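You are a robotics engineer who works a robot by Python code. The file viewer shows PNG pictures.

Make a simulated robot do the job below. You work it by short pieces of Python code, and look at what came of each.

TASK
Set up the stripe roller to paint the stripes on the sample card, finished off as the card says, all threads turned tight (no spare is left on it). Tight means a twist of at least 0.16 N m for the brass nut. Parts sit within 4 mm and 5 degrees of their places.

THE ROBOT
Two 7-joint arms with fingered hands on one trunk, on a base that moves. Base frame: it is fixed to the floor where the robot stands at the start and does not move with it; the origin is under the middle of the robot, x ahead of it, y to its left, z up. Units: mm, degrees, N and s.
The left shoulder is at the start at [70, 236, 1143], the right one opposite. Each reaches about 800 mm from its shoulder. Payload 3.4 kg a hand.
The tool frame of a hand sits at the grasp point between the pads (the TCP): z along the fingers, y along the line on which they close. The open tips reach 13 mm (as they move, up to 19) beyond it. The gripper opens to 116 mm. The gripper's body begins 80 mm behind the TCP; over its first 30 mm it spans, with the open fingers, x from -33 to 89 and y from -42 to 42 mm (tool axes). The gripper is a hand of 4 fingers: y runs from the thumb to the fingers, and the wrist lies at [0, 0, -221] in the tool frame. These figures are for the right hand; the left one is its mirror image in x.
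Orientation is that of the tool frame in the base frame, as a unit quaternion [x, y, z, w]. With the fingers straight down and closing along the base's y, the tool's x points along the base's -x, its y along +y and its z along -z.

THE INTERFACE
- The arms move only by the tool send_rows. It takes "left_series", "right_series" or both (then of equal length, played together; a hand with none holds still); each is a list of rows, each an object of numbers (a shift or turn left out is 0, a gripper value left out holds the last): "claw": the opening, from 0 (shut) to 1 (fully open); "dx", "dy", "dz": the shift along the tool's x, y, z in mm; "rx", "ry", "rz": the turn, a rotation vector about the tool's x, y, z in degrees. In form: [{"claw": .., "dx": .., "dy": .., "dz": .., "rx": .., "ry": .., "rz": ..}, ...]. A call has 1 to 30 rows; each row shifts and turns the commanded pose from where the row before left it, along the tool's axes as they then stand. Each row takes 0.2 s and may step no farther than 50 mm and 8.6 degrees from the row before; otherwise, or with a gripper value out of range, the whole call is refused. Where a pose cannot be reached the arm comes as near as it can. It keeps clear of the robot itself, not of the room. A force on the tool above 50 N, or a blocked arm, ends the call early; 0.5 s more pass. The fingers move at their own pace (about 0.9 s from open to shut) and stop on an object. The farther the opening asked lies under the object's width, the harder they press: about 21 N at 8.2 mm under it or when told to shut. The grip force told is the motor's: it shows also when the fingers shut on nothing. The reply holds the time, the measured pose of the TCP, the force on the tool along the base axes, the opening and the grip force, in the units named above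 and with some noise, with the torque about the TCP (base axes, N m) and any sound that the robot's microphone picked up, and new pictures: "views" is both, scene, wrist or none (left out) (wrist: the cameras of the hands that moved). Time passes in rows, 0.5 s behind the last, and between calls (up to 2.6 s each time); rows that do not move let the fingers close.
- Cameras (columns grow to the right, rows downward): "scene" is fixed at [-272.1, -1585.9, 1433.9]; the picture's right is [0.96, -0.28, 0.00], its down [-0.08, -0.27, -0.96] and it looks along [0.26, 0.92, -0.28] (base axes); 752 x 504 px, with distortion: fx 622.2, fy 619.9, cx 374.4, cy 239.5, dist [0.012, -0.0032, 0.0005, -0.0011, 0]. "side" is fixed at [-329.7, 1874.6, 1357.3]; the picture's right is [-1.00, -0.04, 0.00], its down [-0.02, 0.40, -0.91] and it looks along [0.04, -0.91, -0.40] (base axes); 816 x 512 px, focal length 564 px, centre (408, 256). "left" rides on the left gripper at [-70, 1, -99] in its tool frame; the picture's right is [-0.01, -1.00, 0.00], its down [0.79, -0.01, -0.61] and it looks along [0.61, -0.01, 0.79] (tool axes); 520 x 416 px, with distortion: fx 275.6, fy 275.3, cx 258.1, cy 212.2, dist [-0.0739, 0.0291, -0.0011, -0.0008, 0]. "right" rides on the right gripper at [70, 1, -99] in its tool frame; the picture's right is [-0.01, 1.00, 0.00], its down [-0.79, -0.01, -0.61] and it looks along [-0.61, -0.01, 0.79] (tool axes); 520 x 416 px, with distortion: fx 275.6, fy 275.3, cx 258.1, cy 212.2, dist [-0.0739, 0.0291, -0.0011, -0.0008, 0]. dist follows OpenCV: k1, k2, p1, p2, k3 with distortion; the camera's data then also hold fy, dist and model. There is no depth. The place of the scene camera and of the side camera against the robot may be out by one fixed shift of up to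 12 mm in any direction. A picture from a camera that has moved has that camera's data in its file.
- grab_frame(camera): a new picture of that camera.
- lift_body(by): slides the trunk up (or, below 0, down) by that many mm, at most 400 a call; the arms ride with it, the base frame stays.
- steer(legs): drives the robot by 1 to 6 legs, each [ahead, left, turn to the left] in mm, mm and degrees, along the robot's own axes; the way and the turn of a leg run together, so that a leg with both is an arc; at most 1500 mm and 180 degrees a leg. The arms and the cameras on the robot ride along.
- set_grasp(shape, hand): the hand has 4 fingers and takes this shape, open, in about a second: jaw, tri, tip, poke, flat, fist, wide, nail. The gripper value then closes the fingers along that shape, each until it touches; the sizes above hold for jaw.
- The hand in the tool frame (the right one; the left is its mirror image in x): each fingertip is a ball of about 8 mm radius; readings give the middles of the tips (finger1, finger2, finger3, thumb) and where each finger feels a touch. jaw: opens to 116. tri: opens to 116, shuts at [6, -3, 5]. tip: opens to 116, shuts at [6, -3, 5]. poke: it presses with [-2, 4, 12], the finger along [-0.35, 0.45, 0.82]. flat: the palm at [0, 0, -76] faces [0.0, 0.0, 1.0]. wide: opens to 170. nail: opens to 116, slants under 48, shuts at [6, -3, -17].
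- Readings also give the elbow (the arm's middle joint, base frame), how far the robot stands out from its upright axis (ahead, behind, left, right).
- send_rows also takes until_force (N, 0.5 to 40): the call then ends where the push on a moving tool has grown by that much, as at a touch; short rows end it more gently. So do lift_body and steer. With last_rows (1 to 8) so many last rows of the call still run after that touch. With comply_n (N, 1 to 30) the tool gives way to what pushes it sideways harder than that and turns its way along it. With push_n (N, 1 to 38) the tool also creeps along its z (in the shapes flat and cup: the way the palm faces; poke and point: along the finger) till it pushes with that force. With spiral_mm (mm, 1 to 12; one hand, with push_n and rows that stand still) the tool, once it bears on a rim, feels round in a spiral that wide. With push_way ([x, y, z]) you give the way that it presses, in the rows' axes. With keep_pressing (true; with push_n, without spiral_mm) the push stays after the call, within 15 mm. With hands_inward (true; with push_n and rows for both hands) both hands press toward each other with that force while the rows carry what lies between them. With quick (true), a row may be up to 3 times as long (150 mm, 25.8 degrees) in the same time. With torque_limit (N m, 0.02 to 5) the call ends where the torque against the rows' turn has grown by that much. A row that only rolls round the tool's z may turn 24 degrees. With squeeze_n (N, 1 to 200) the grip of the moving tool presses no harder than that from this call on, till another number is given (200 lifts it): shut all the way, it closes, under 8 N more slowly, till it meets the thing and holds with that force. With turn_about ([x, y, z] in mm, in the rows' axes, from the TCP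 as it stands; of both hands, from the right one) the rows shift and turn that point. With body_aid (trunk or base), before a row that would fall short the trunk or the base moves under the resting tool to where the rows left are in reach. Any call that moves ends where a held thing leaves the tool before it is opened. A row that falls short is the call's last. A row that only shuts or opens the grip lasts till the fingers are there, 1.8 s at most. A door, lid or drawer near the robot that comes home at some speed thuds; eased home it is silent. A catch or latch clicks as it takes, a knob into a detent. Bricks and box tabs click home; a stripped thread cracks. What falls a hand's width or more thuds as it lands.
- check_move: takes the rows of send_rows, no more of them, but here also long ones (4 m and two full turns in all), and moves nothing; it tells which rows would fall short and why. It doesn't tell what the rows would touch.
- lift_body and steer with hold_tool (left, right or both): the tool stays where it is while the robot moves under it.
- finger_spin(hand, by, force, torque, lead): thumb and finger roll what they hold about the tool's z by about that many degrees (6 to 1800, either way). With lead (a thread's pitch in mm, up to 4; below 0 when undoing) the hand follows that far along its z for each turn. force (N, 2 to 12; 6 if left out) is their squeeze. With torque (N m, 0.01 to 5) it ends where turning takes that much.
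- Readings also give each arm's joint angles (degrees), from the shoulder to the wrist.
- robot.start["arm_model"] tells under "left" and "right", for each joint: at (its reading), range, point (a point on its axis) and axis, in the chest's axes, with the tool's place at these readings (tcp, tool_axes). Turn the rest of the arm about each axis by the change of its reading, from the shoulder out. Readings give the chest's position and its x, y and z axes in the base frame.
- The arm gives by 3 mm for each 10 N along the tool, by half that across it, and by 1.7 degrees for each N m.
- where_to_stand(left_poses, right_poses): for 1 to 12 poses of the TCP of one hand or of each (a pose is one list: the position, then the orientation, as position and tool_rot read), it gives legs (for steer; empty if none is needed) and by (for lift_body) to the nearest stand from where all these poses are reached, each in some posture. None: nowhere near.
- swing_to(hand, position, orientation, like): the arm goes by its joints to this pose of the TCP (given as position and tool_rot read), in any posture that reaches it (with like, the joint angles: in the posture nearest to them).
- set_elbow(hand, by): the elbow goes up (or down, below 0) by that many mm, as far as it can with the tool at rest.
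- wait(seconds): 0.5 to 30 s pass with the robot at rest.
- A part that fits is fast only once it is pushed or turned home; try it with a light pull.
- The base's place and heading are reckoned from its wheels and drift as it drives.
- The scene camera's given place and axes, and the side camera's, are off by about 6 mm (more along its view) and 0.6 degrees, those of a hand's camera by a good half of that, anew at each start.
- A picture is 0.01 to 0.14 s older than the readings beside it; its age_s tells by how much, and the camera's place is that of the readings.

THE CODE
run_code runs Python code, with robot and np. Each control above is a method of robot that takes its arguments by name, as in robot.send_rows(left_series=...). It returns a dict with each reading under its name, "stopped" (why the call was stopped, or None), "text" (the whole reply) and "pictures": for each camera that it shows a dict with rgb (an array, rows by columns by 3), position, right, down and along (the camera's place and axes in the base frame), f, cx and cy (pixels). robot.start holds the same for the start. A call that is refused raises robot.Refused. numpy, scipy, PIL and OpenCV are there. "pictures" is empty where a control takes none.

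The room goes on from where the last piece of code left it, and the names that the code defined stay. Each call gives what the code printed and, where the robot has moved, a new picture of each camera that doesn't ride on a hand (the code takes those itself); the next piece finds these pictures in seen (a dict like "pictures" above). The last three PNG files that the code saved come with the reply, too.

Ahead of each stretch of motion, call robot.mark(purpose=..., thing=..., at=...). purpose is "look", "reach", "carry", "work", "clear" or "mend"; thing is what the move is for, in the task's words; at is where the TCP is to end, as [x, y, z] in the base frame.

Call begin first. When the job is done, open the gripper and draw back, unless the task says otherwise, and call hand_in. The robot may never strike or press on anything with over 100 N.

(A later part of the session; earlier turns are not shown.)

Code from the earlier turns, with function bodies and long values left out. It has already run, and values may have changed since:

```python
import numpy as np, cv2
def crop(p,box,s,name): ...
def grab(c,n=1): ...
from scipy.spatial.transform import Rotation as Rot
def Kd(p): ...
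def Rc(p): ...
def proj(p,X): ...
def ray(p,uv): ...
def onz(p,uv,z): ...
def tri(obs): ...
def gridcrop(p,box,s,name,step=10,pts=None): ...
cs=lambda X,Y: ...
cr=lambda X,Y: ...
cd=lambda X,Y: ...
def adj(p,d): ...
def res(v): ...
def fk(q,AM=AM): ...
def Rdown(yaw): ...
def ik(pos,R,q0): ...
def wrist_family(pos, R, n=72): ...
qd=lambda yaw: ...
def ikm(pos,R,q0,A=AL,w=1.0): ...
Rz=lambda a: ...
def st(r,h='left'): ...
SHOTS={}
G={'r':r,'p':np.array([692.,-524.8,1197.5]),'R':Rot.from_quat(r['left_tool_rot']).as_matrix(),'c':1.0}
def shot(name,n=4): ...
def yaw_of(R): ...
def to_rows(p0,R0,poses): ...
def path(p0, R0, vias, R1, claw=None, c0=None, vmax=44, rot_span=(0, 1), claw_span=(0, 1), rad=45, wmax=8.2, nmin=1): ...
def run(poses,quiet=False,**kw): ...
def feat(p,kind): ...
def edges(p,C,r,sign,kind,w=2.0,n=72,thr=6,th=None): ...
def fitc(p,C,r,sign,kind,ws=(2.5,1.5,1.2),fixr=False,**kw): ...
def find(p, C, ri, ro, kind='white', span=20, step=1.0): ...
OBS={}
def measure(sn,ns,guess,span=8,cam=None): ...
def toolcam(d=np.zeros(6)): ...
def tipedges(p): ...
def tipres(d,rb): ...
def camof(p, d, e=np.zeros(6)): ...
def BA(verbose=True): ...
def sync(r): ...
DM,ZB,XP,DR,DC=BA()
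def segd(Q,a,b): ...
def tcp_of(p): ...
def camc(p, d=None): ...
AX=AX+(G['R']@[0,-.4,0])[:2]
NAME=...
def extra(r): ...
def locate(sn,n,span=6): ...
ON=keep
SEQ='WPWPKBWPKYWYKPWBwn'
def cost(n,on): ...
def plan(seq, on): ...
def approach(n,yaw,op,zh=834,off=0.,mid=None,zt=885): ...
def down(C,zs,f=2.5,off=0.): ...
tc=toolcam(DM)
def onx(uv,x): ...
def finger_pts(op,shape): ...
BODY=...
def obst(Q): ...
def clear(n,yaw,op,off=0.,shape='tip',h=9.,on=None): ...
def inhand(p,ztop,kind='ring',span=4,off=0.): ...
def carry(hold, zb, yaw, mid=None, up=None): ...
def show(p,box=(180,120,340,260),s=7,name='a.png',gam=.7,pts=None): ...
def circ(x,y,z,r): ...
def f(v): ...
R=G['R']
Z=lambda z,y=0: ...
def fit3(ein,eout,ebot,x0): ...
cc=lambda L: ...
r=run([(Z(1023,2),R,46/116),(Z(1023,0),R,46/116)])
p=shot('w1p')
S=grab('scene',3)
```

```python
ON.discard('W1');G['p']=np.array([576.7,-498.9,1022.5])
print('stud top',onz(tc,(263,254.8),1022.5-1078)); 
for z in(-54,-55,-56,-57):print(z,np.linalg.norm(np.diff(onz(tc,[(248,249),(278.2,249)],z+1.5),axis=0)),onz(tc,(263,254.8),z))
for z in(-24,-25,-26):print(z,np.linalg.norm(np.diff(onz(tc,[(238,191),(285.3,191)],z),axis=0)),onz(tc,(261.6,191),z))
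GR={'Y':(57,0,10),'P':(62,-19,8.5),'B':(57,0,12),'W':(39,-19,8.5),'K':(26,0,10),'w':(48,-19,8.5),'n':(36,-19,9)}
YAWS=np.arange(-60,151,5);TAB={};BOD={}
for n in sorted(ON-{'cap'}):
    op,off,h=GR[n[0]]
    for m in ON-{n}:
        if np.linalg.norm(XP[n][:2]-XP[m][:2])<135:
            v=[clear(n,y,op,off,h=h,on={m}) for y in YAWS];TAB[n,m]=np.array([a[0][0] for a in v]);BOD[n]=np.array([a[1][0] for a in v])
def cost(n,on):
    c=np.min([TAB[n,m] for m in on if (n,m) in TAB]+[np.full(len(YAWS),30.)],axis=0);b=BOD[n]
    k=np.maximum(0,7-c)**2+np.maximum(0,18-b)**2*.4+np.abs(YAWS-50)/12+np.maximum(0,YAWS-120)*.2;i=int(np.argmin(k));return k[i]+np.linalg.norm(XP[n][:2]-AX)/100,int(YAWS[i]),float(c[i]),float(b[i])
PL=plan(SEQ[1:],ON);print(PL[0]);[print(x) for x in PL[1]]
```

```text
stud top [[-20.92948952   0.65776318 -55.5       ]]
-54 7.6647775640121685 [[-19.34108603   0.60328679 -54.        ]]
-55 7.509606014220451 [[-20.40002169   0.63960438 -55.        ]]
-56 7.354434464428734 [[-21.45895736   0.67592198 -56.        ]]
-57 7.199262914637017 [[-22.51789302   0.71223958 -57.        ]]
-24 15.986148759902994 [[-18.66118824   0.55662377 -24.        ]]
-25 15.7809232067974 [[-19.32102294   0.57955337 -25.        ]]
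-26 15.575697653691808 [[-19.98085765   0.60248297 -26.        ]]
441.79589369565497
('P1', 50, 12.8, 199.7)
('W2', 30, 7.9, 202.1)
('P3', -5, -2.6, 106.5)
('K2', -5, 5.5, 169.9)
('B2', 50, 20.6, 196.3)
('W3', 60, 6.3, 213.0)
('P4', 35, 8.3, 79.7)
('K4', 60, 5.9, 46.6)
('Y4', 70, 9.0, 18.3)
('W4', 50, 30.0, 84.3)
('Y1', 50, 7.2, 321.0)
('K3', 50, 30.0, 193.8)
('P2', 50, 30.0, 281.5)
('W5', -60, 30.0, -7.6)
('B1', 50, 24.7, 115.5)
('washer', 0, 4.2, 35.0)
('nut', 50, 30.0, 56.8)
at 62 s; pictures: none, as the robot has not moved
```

```python
AXM=(G['p']+G['R']@[-19.5,.6,0])[:2];print(AXM)
robot.mark(purpose='reach',thing='pink foam ring',at=[594,-205,812])
r=robot.set_grasp(shape='jaw',hand='left');G['r']=r;G['c']=1
def approach(n,yaw,op,zh=830,off=0.,mid=None,zt=875,exit=None):
    T=XP[n][:2]+BIAS-(Rdown(yaw)@[off,0,0])[:2];p0=G['p'].copy();out=-G['R'][:,0]
    robot.mark(purpose='reach',thing=NAME[n[0]],at=[*map(float,T),813])
    ax=G['R'].T@(np.array([*AXM,0])-p0*[1,1,0])
    v=[p0+out*(exit or 92-ax[0])+[0,0,10]]+(mid or [])+[[*T,zt],[*T,zh]]
    poses=path(p0,G['R'],v,Rdown(yaw),claw=op/116,c0=G['c'],rot_span=(.22,.9),claw_span=(.15,.7),rad=45)
    t=robot.check_move(left_series=to_rows(G['p'],G['R'],poses))['text'].split('\n')[0]
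    assert t.startswith('every row'),t
    # the hand against the roller along the way, once it has left the axle
    worst=[]
    for q,Rq,c in poses:
        B=np.vstack([finger_pts(c*116,'tip'),BODY]);Q=q+B[:,:3]@Rq.T;o=obst(Q);o.pop('stack')
        worst.append(min((round(float((v-B[:,3]).min())),k) for k,v in o.items()))
    print(worst)
    assert min(worst)[0]>2
    return poses
BIAS=np.array([-1.5,-1.5])
poses=approach('P1',50,62,off=-19,mid=[[655,-330,945]])
r=run(poses);extra(r)
C,k=locate('p1','P1');show(SHOTS['p1'],(60,80,460,340),3,'b.png')
```

```text
[ 595.79956228 -494.92297588]
[(14, 'axle'), (17, 'axle'), (36, 'axle'), (41, 'handle'), (39, 'handle'), (60, 'handle'), (93, 'handle'), (123, 'handle'), (156, 'axle'), (183, 'post1'), (204, 'post1'), (207, 'post1'), (207, 'post1')]
t 66.8 stop None pos [ 592.6 -208.7  829.1] rpy [-0.3  0.1 50.1] F [0.2, -0.1, 1.0] T [0.02, 0.03, -0.01] open 62.3 grip 0.1
   err [-0.2 -2.2 -0.9] elbow [452.2, 31.9, 1175.1] q [86.0, 84.3, -118.0, 134.1, -113.9, 67.5, 24.8]
    ['left_fingertips: [[-18.9, 39.4, 5.0], [20.2, 38.6, 5.4], [19.5, -38.8, 5.0], [-19.3, -39.0, 3.3]]']
P1 seen [ 603.9 -189.3  807.7] 8.48 70 [ 603.7 -189.6  807.7] 11.47 72 shift [-2.8  1.1]
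at 67 s; pictures: scene, side, a.png, b.png
```

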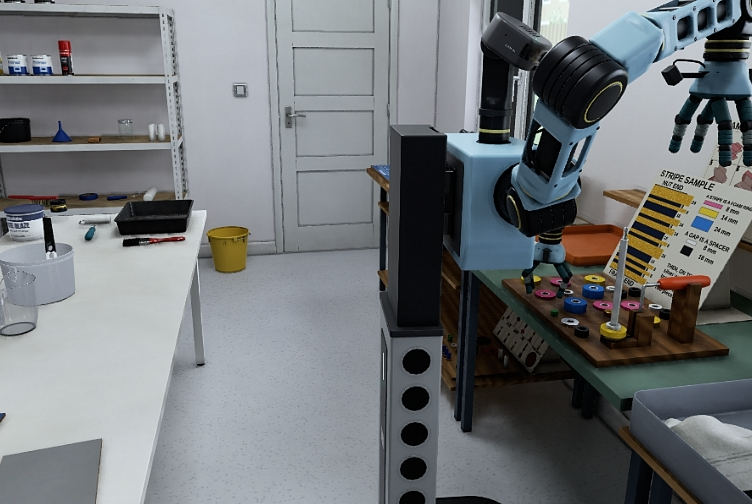

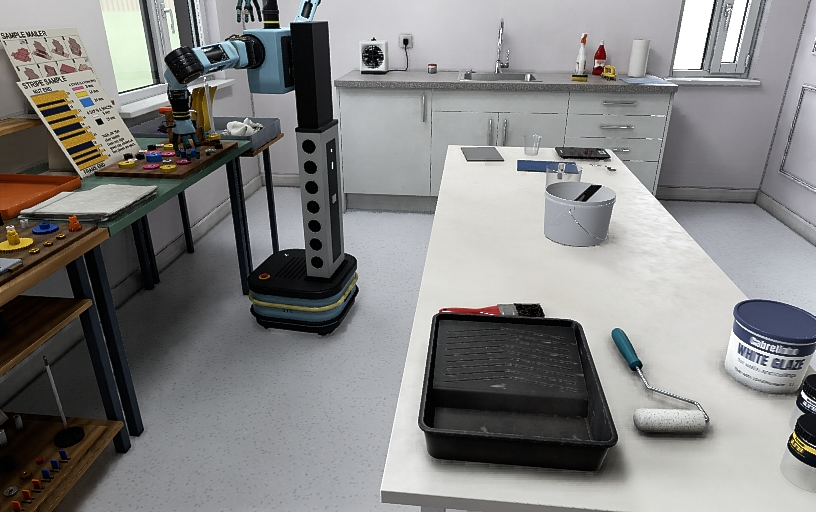

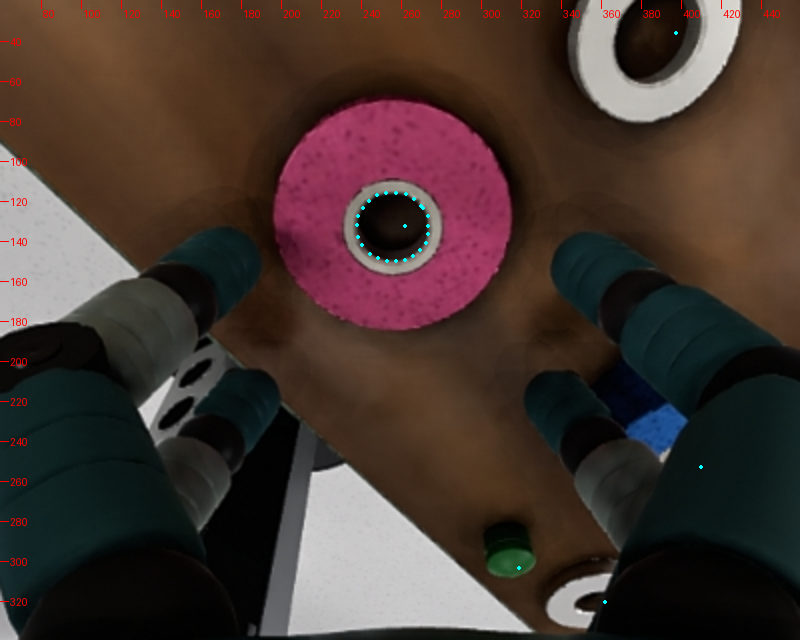

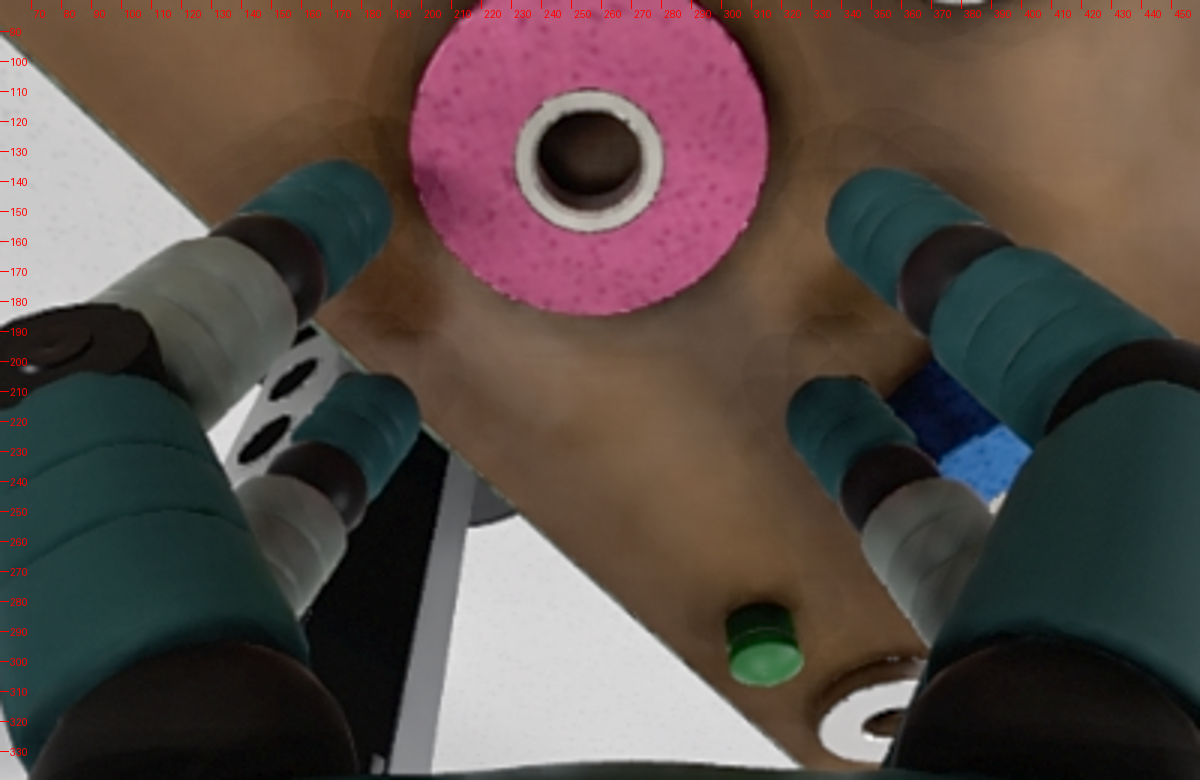

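```python
r=down(C,(825,821,817.5,815,813,811.5,810,808.5),f=3,off=-19);extra(r)
p=shot('p1a');print(inhand(p,5.5,off=-19))
assert r['stopped'] and r['left_position'][2]<816
r=run([(G['p'],G['R'],0.)]*6,squeeze_n=4,push_n=8);extra(r);print(r.get('left_mean force'))
p=shot('p1b');print(inhand(p,5.5,off=-19));show(p,(150,80,380,260),5)
```

```text
t 68.4 stop stopped in row 6 (left hand): the force on the tool changed by as much as was asked; the commanded pose now lies on the row's line, as far along as the tool got pos [ 591.5 -205.8  814.3] rpy [-0.3  0.1 50.1] F [0.0, -0.6, 0.3] T [-0.04, 0.01, -0.01] open 62.2 grip 0.0
   err [ 0.2 -2.   5.8] elbow [453.8, 31.7, 1174.5] q [83.9, 83.3, -118.8, 132.7, -115.9, 65.3, 25.4]
    ['left_fingertips: [[-18.9, 39.4, 5.0], [20.2, 38.6, 5.4], [19.5, -38.8, 5.0], [-19.3, -39.0, 3.3]]']
[[-20.32, -0.05, 5.5, 11.24, 72]]
t 71.1 stop None pos [ 591.2 -207.2  814.3] rpy [-0.6  0.1 50.3] F [1.5, -0.9, 8.4] T [-0.06, 0.06, 0.02] open 44.5 grip 0.0
   err [-0.1 -3.4  0.1] elbow [452.0, 33.6, 1172.7] q [83.7, 83.3, -118.7, 132.4, -115.8, 64.9, 25.2]
    ['left_fingertips: [[-19.3, 36.2, 5.1], [19.1, 28.1, 4.4], [18.5, -15.3, 5.6], [-18.8, -33.9, 5.2]]', 'left_touch: [[-19.6, 40.2, 13.0], [15.8, 30.0, 14.5], [18.1, -15.2, 14.5], -]']
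[1.22, -0.53, 8.29]
[[-20.8, 0.81, 5.5, 11.21, 72]]
at 71 s; pictures: scene, side, a.png
```

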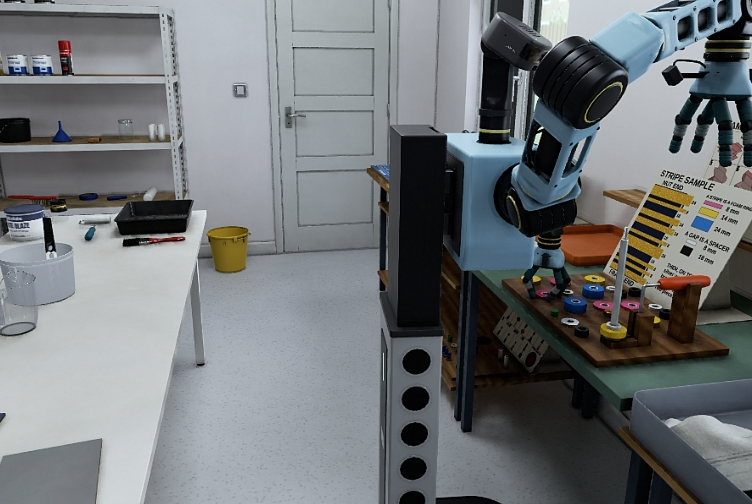

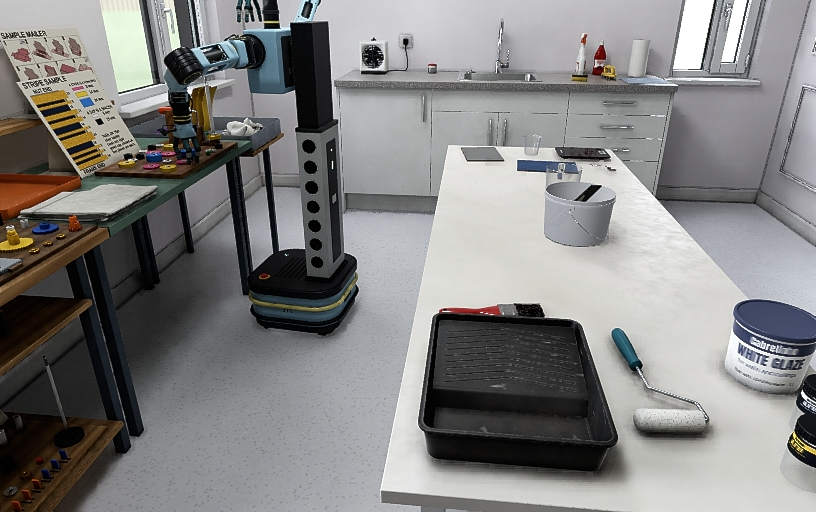

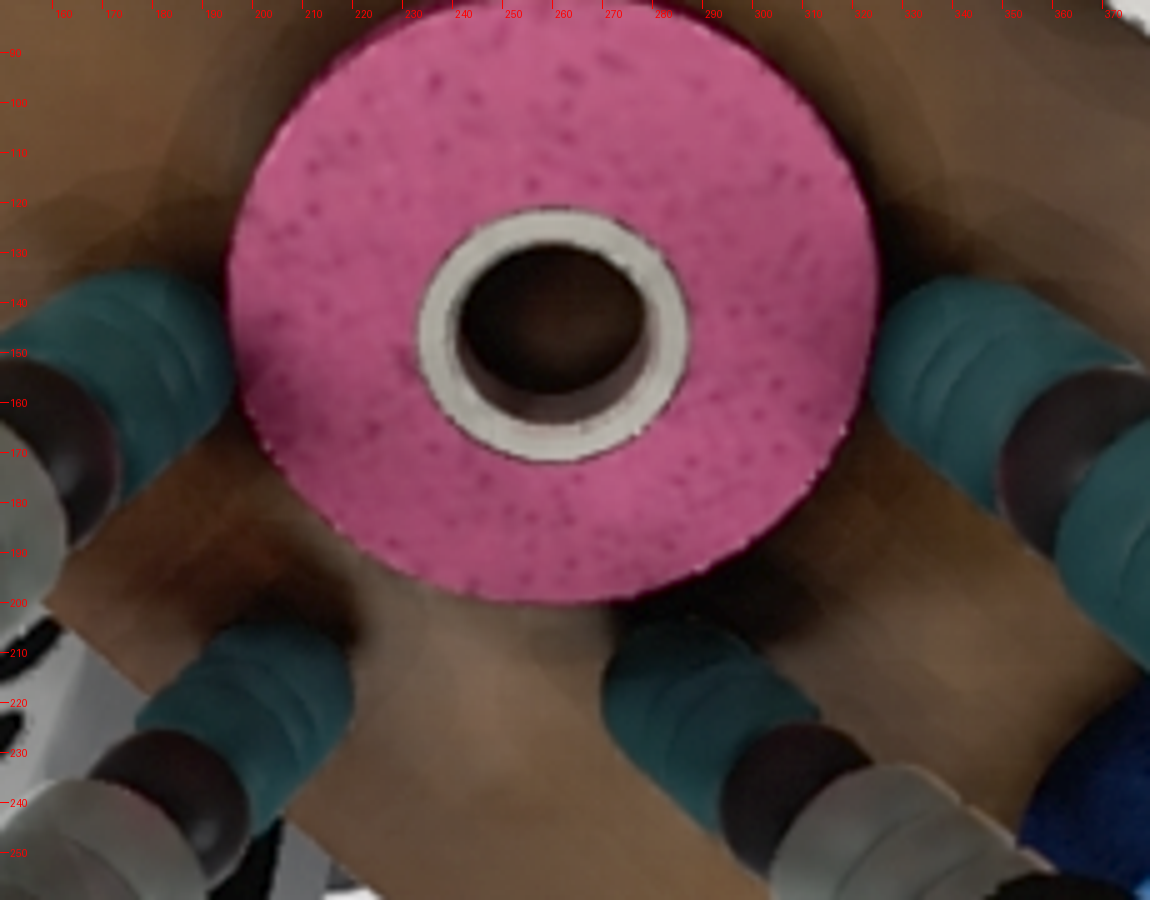

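```python
G['p'][2]=812
r=run([(G['p'],G['R'],0.)]*7,push_n=1.5);extra(r);print(r.get('left_mean force'))
p=shot('p1c');print(inhand(p,5.5,off=-19));show(p,(150,80,380,260),5)
```

```text
t 72.9 stop None pos [ 591.3 -206.1  814. ] rpy [-0.3 -0.1 50.1] F [0.8, 0.5, 1.2] T [0.08, 0.02, 0.03] open 38.9 grip 4.3
   err [-0.  -2.3  2. ] elbow [451.6, 28.9, 1174.4] q [83.7, 83.2, -118.7, 132.6, -116.0, 65.3, 25.5]
    ['left_fingertips: [[-18.5, 35.5, 5.4], [18.6, 20.2, 3.2], [18.8, -6.6, 1.7], [-18.8, -32.1, 5.5]]', 'left_touch: [[-18.9, 31.1, 8.1], -, -, [-17.8, -25.9, 6.1]]']
[-0.26, -0.22, 2.91]
[[-20.72, 1.22, 5.5, 11.24, 72]]
at 73 s; pictures: scene, side, a.png
```

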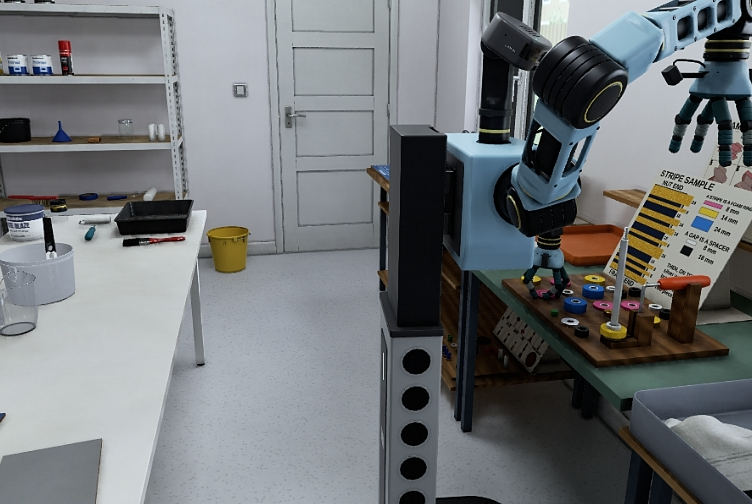

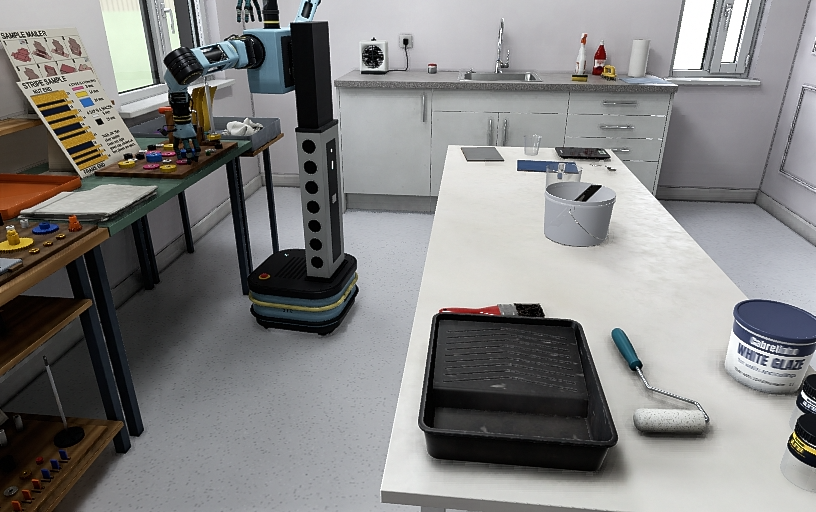

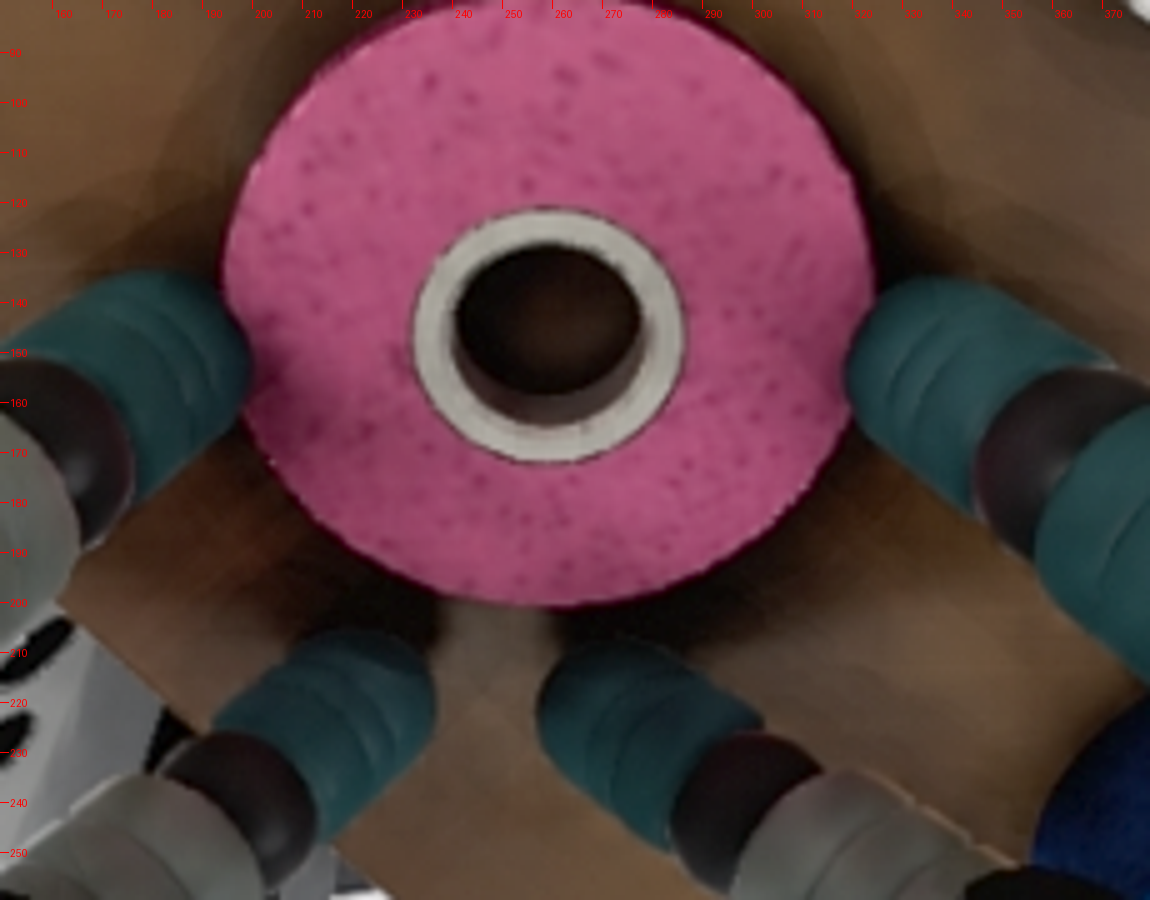

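```python
def carry(hold,zb,yaw,mid=None,up=None,gap=5):
    R=Rdown(yaw);T=AXM-(R@[hold[0],hold[1],0])[:2];p0=G['p'].copy();zh=1077.5+zb
    d=p0[:2]-T;L=np.linalg.norm(d);pre=T+d/L*min(100,L)
    first=[(p0+[0,0,7],G['R'],None)]
    v=[[p0[0],p0[1],up or p0[2]+55]]+(mid or [])+[[*pre,zh+24],[*T,zh+20],[*T,zh+gap]]
    poses=first+path(first[0][0],G['R'],v,R,rot_span=(.08,.85),rad=55,vmax=48)
    t=robot.check_move(left_series=to_rows(G['p'],G['R'],poses))['text'].split('\n')[0]
    assert t.startswith('every row'),t
    return poses,T
G['p'][2]=813.6;G['p'][1]-=1.2
hold=(-20.7,1.2)
robot.mark(purpose='carry',thing='pink foam ring',at=[*map(float,AXM),1016])
poses,T=carry(hold,13.5,45,mid=[[615,-290,930]]);print(len(poses))
r=run(poses);extra(r)
p=shot('p1d');print(inhand(p,5.5,off=-19))
show(p,(180,60,340,230),6,pts=circ(*hold,G['p'][2]-1077.5,3))
```

```text
13
t 75.4 stop stopped in row 11 (left hand): the held thing left the tool; the commanded pose is now the measured one pos [ 593.5 -373.7 1065.4] rpy [-0.2  0.1 46.4] F [0.1, 0.9, -0.2] T [-0.02, -0.01, 0.0] open 22.4 grip 0.0
   err [ 11.5 136.7 -30.6] elbow [566.4, -72.4, 1261.9] q [110.0, 49.6, -90.0, 129.9, -70.6, 93.1, 47.4]
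    ['left_fingertips: [[-18.9, 22.1, 3.7], [19.3, 17.8, 5.4], [18.7, -4.9, 3.5], [-19.2, -22.9, 4.2]]', 'heard: thud']
[]
at 76 s; pictures: scene, side, a.png
```

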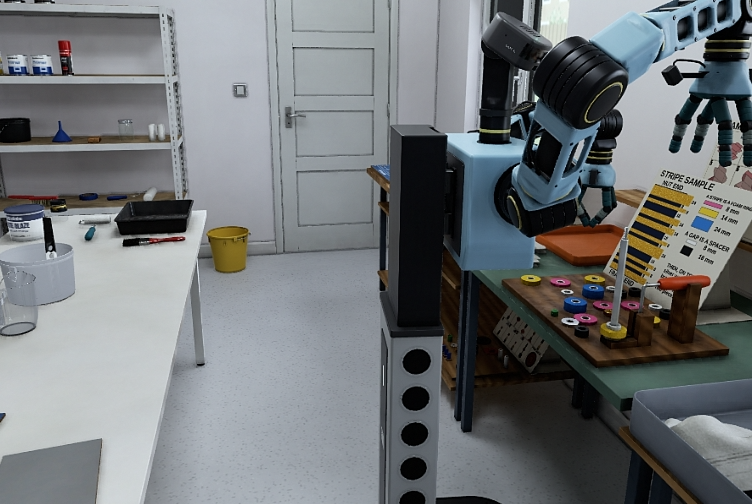

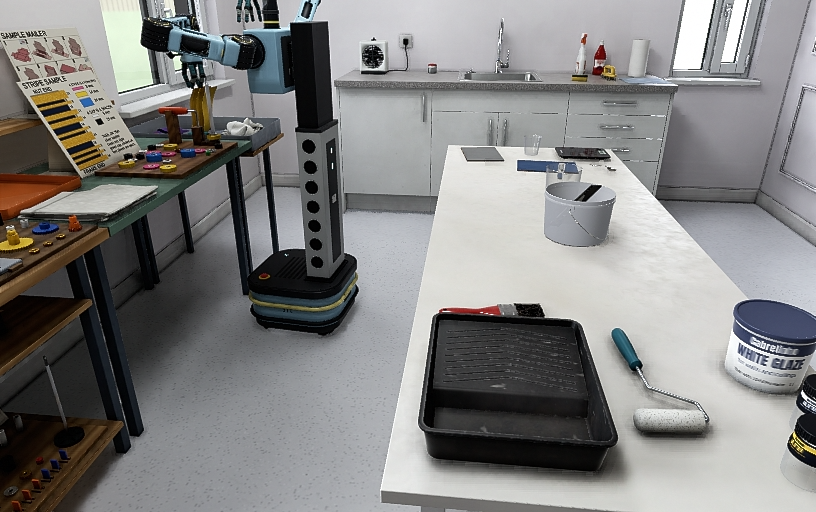

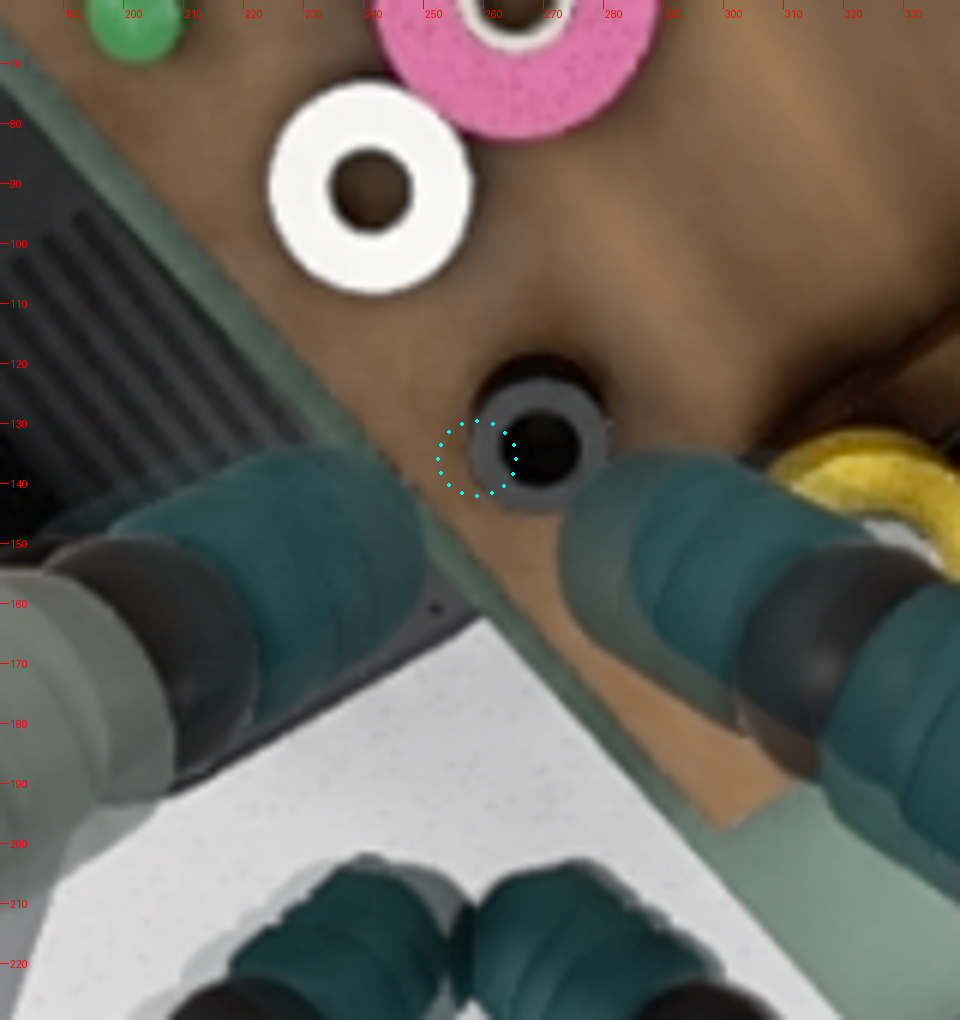

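```python
r=G['r'];G['p']=np.array(r['left_position'],float);G['R']=Rot.from_quat(r['left_tool_rot']).as_matrix()
p=shot('drop',4);c=camc(p)
gridcrop(c,(0,0,520,300),3,'a.png',step=20,pts=proj(c,[XP[m] for m in ON]))
S=grab('scene',4);gridcrop(S,(495,250,700,365),7,'b.png')
g=dict(XP);g['P1']=onz(c,(265,59),808)[0];m=measure('drop',['P1','washer','B1'],g,span=5,cam=c)
for k in [k for k in OBS if k[0]=='drop']:OBS.pop(k)
print({n:(m[n]-XP[n]).round(1) for n in m})
```

```text
drop P1 [ 613.2 -366.1  808. ] 8.61 72 [ 613.1 -366.1  808. ] 11.52 72
drop washer [ 565.5 -373.5  808.8] 8.81 72 [ 565.3 -373.5  808.8] 20.69 72
drop B1 [ 627.9 -298.1  824.3] 8.11 12 [ 628.4 -297.7  824.3] 11.6 22
{'P1': array([   6.6, -175.6,   -0.3]), 'washer': array([-3.6, -3. ,  0. ]), 'B1': array([-3.1, -3.2,  0. ])}
at 76 s; pictures: a.png, b.png
```

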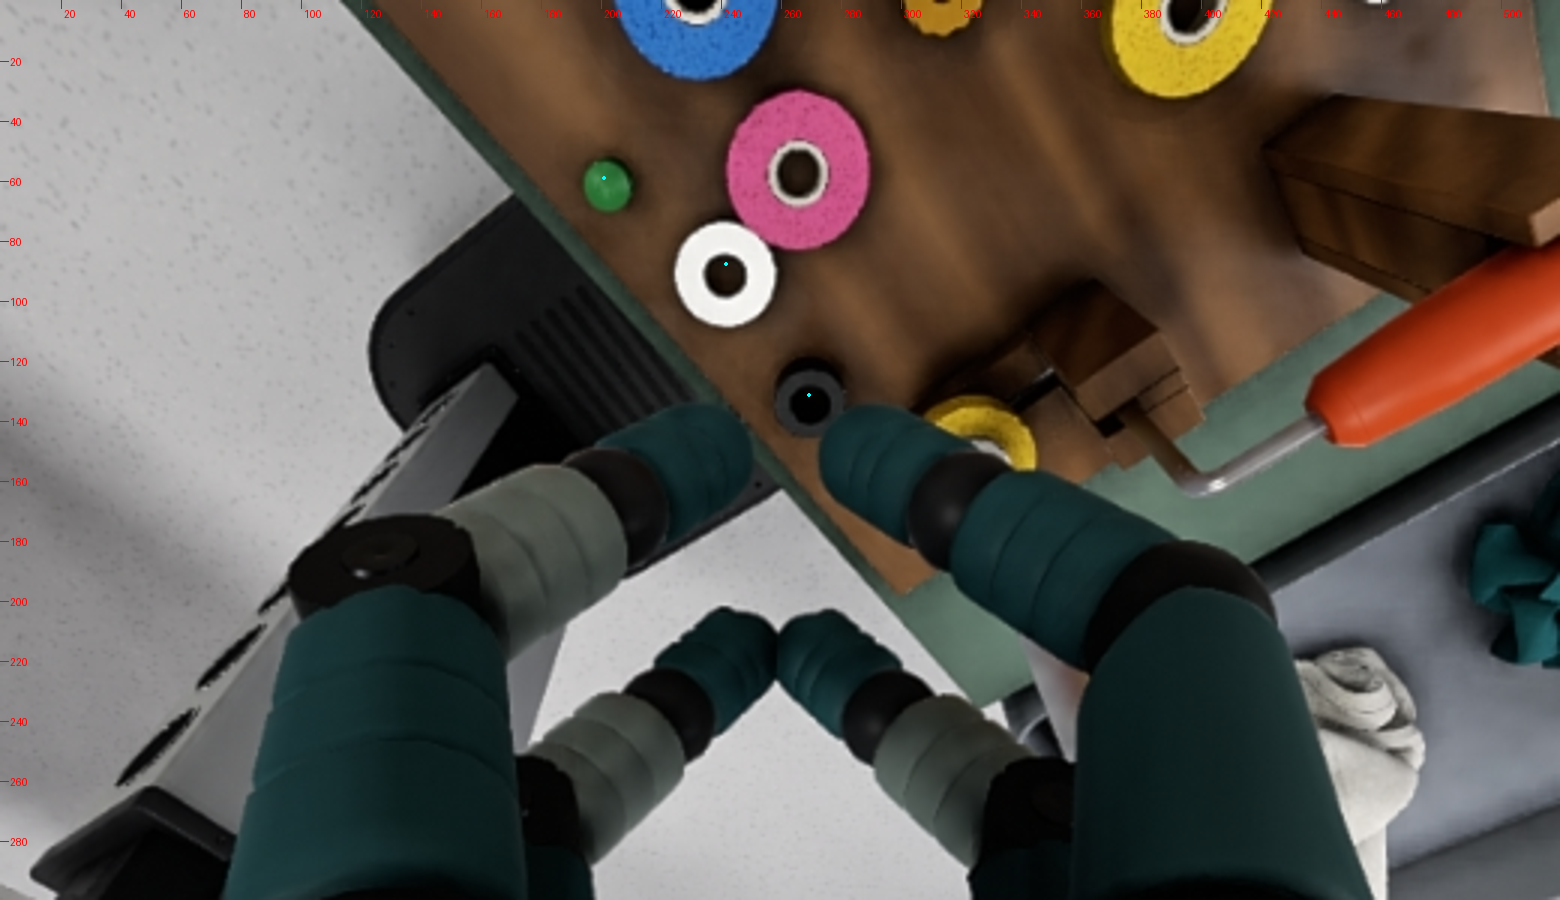

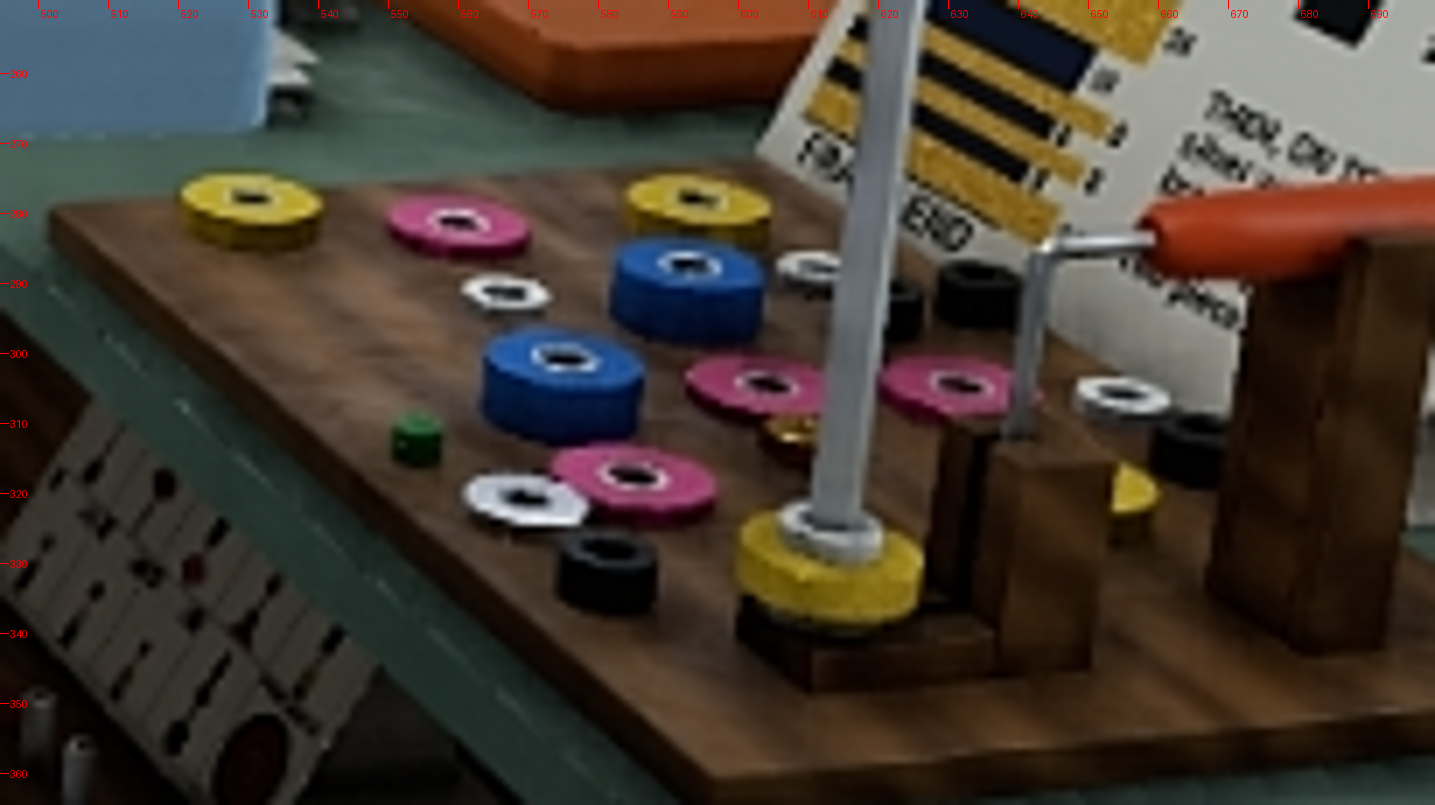

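```python
XP['P1'][:2]=[616.4,-363.0]
for n in ['P1','P2','P3','P4']:
    for op,off in[(55,0),(62,-19),(62,19)]:
        v=sorted([(clear(n,y,op,off,h=8.5)[0],y) for y in range(-60,151,5)],key=lambda a:-a[0][0])[:4];print(n,off,v)
```

```text
P1 0 [((-1.9, 'B1'), -10), ((-2.2, 'B1'), -15), ((-3.0, 'B1'), 35), ((-4.7, 'B1'), -5)]
P1 -19 [((-1.1, 'washer'), 135), ((-1.5, 'nut'), 145), ((-1.9, 'nut'), 140), ((-4.1, 'B1'), 150)]
P1 19 [((-1.1, 'washer'), -45), ((-1.5, 'nut'), -35), ((-1.9, 'nut'), -40), ((-4.1, 'B1'), -30)]
P2 0 [((21.4, 'W2'), -20), ((20.3, 'W2'), -15), ((18.9, 'W2'), -25), ((17.9, 'W2'), -10)]
P2 -19 [((16.4, 'W2'), 150), ((14.9, 'W2'), 145), ((12.2, 'Y1'), 90), ((10.8, 'W2'), 140)]
P2 19 [((21.3, 'Y2'), 10), ((21.0, 'W2'), 5), ((18.8, 'W2'), 0), ((17.8, 'Y2'), 15)]
P3 0 [((4.0, 'P4'), 75), ((1.6, 'P4'), 70), ((1.3, 'P4'), 80), ((1.1, 'nut'), -25)]
P3 -19 [((-2.6, 'nut'), -5), ((-3.4, 'nut'), 0), ((-5.1, 'nut'), -10), ((-5.2, 'nut'), -35)]
P3 19 [((1.4, 'B2'), 100), ((0.9, 'P4'), 95), ((-1.1, 'P4'), 90), ((-1.3, 'P4'), 60)]
P4 0 [((15.4, 'K2'), -15), ((14.1, 'K2'), -10), ((12.9, 'K2'), -20), ((11.6, 'K2'), -5)]
P4 -19 [((-2.1, 'P3'), -15), ((-2.6, 'P3'), 85), ((-3.0, 'W4'), 90), ((-3.2, 'P3'), -20)]
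P4 19 [((-0.5, 'W4'), 50), ((-1.1, 'P3'), 90), ((-2.6, 'P3'), 85), ((-2.7, 'W4'), 55)]
at 76 s; pictures: none, as the robot has not moved
```

```python
T=XP['P4'][:2]+[-2,-1]
robot.mark(purpose='reach',thing='pink foam ring',at=[*map(float,T),813])
poses=path(G['p'],G['R'],[[*T,890],[*T,830]],Rdown(-15),claw=55/116,rot_span=(0,.85),rad=50)
t=robot.check_move(left_series=to_rows(G['p'],G['R'],poses))['text'];assert t.startswith('every'),t
r=run(poses);extra(r)
C,k=locate('p4','P4')
```

```text
t 79.0 stop None pos [ 780.7 -320.4  829.7] rpy [  0.6   0.1 -14.9] F [-0.3, 0.4, -0.3] T [-0.04, -0.04, 0.02] open 55.1 grip 0.0
   err [ 0.3  1.3 -0.3] elbow [592.4, -101.6, 1157.6] q [83.5, 42.3, -105.2, 87.1, -94.4, 70.6, -48.7]
    ['left_fingertips: [[-18.7, 36.0, 4.2], [19.0, 36.4, 5.7], [19.4, -35.5, 3.1], [-19.5, -34.3, 4.7]]']
P4 seen [ 783.3 -322.   807.7] 8.35 71 [ 782.9 -321.9  807.7] 11.31 72 shift [ 0.7 -1.2]
at 79 s; pictures: scene, side, a.png
```

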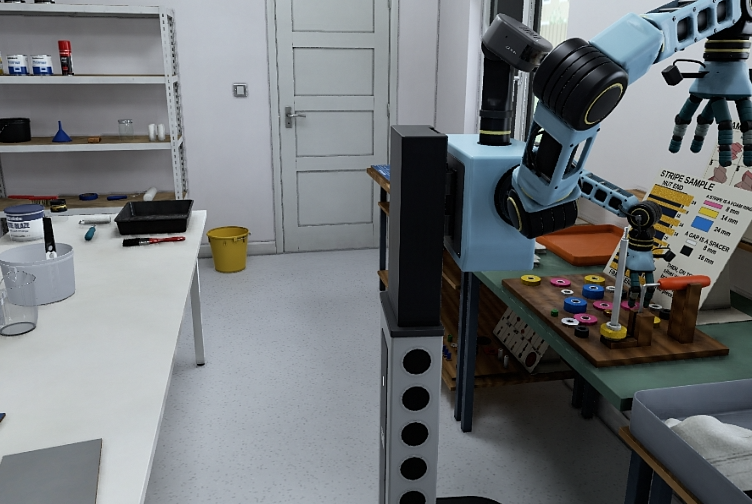

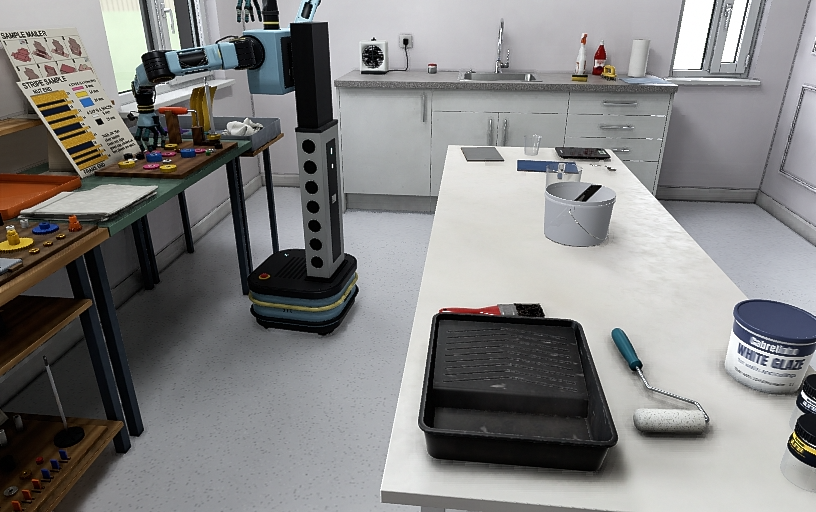

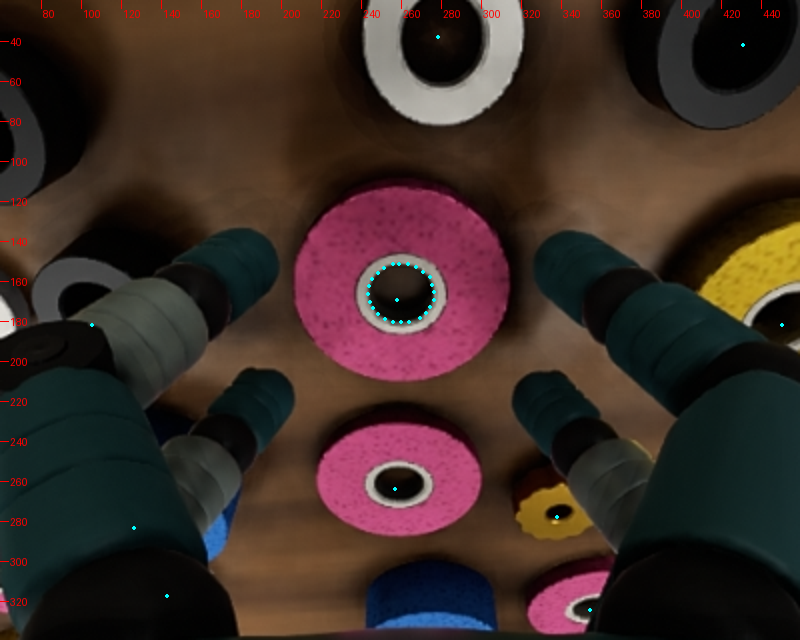

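```python
def down(C,zs,f=2.5,off=0.):
    Rn=Rdown(yaw_of(G['R']));Rm_=Rot.from_quat(G['r']['left_tool_rot']).as_matrix()
    e=Rot.from_matrix(Rm_@Rn.T).as_rotvec();e[2]=0;G['R']=Rot.from_rotvec(e).as_matrix()@Rn
    T=np.array(C[:2])-(Rn@[off,-.3,0])[:2];p0=G['p'].copy()
    poses=[(np.array([*(p0[:2]+(T-p0[:2])*min(1,(i+1)/2)),z]),Rn,None) for i,z in enumerate(zs)]
    r=run(poses,until_force=f)
    if r['stopped']: G['p'][2]=r['left_position'][2]-max(0,r['left_wrist_force'][2])*.3
    return r
r=down(C,(825,821,817.5,815,813,811.5,810,808.5),f=3);extra(r)
assert r['stopped'] and r['left_position'][2]<816
r=run([(G['p'],G['R'],0.)]*4,squeeze_n=4,push_n=3);extra(r);print(r.get('left_mean force'))
def inhand(p,ztop,kind='ring',span=4,off=0.):
    c=camc(p);C=p['cp']+p['cR']@[off,0,ztop]
    if kind=='ring':
        C=find(c,C,8,10.5,span=span);f=fitc(c,C,11.2,-1,'white',ws=(1.5,1.2,1.));fs=[f]
    elif kind=='W':
        fs=[fitc(c,C,8.4,1,'white',ws=(2,1.5,1.),thr=3),fitc(c,C,15.6,-1,'white',ws=(2,1.5,1.),thr=3)]
    return [(p['cR'].T@(f['C']-p['cp'])).round(2).tolist()+[round(float(f['r']),2),f['n']] for f in fs if f]
p=shot('p4b');print(inhand(p,5.5));show(p,(150,100,380,280),5)
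```

```text
t 81.0 stop stopped in row 8 (left hand): the force on the tool changed by as much as was asked; the commanded pose now lies on the row's line, as far along as the tool got pos [ 784.5 -320.4  812.4] rpy [ -0.2  -0.1 -14.9] F [0.2, -0.4, 1.6] T [0.0, 0.0, -0.01] open 55.1 grip 0.1
   err [1.3 1.3 3.9] elbow [598.0, -106.5, 1146.7] q [81.4, 41.4, -105.2, 84.4, -94.7, 68.3, -50.2]
    ['left_fingertips: [[-18.7, 36.0, 4.2], [19.3, 34.7, 3.7], [19.4, -35.5, 3.1], [-19.5, -34.3, 4.7]]', 'left_touch: [-, [20.3, 38.3, 13.2], -, -]']
t 82.3 stop None pos [ 783.1 -319.3  813.9] rpy [ -0.2  -0.1 -14.9] F [-0.3, 2.2, 3.0] T [0.08, -0.01, 0.03] open 38.7 grip 4.3
   err [-0.1  2.4  2. ] elbow [598.0, -106.5, 1146.7] q [81.4, 41.4, -105.2, 84.4, -94.7, 68.3, -50.2]
    ['left_fingertips: [[-19.5, 28.3, 5.4], [19.3, 30.0, 5.4], [19.1, -26.9, 5.0], [-18.7, -25.9, 5.2]]', 'left_touch: [[-15.9, 26.2, 7.8], [16.9, 28.2, 8.5], [15.0, -22.8, 5.9], [-15.0, -22.8, 5.9]]']
[0.41, 0.67, 2.56]
[[-0.08, 0.77, 5.5, 11.25, 72]]
at 82 s; pictures: scene, side, a.png
```

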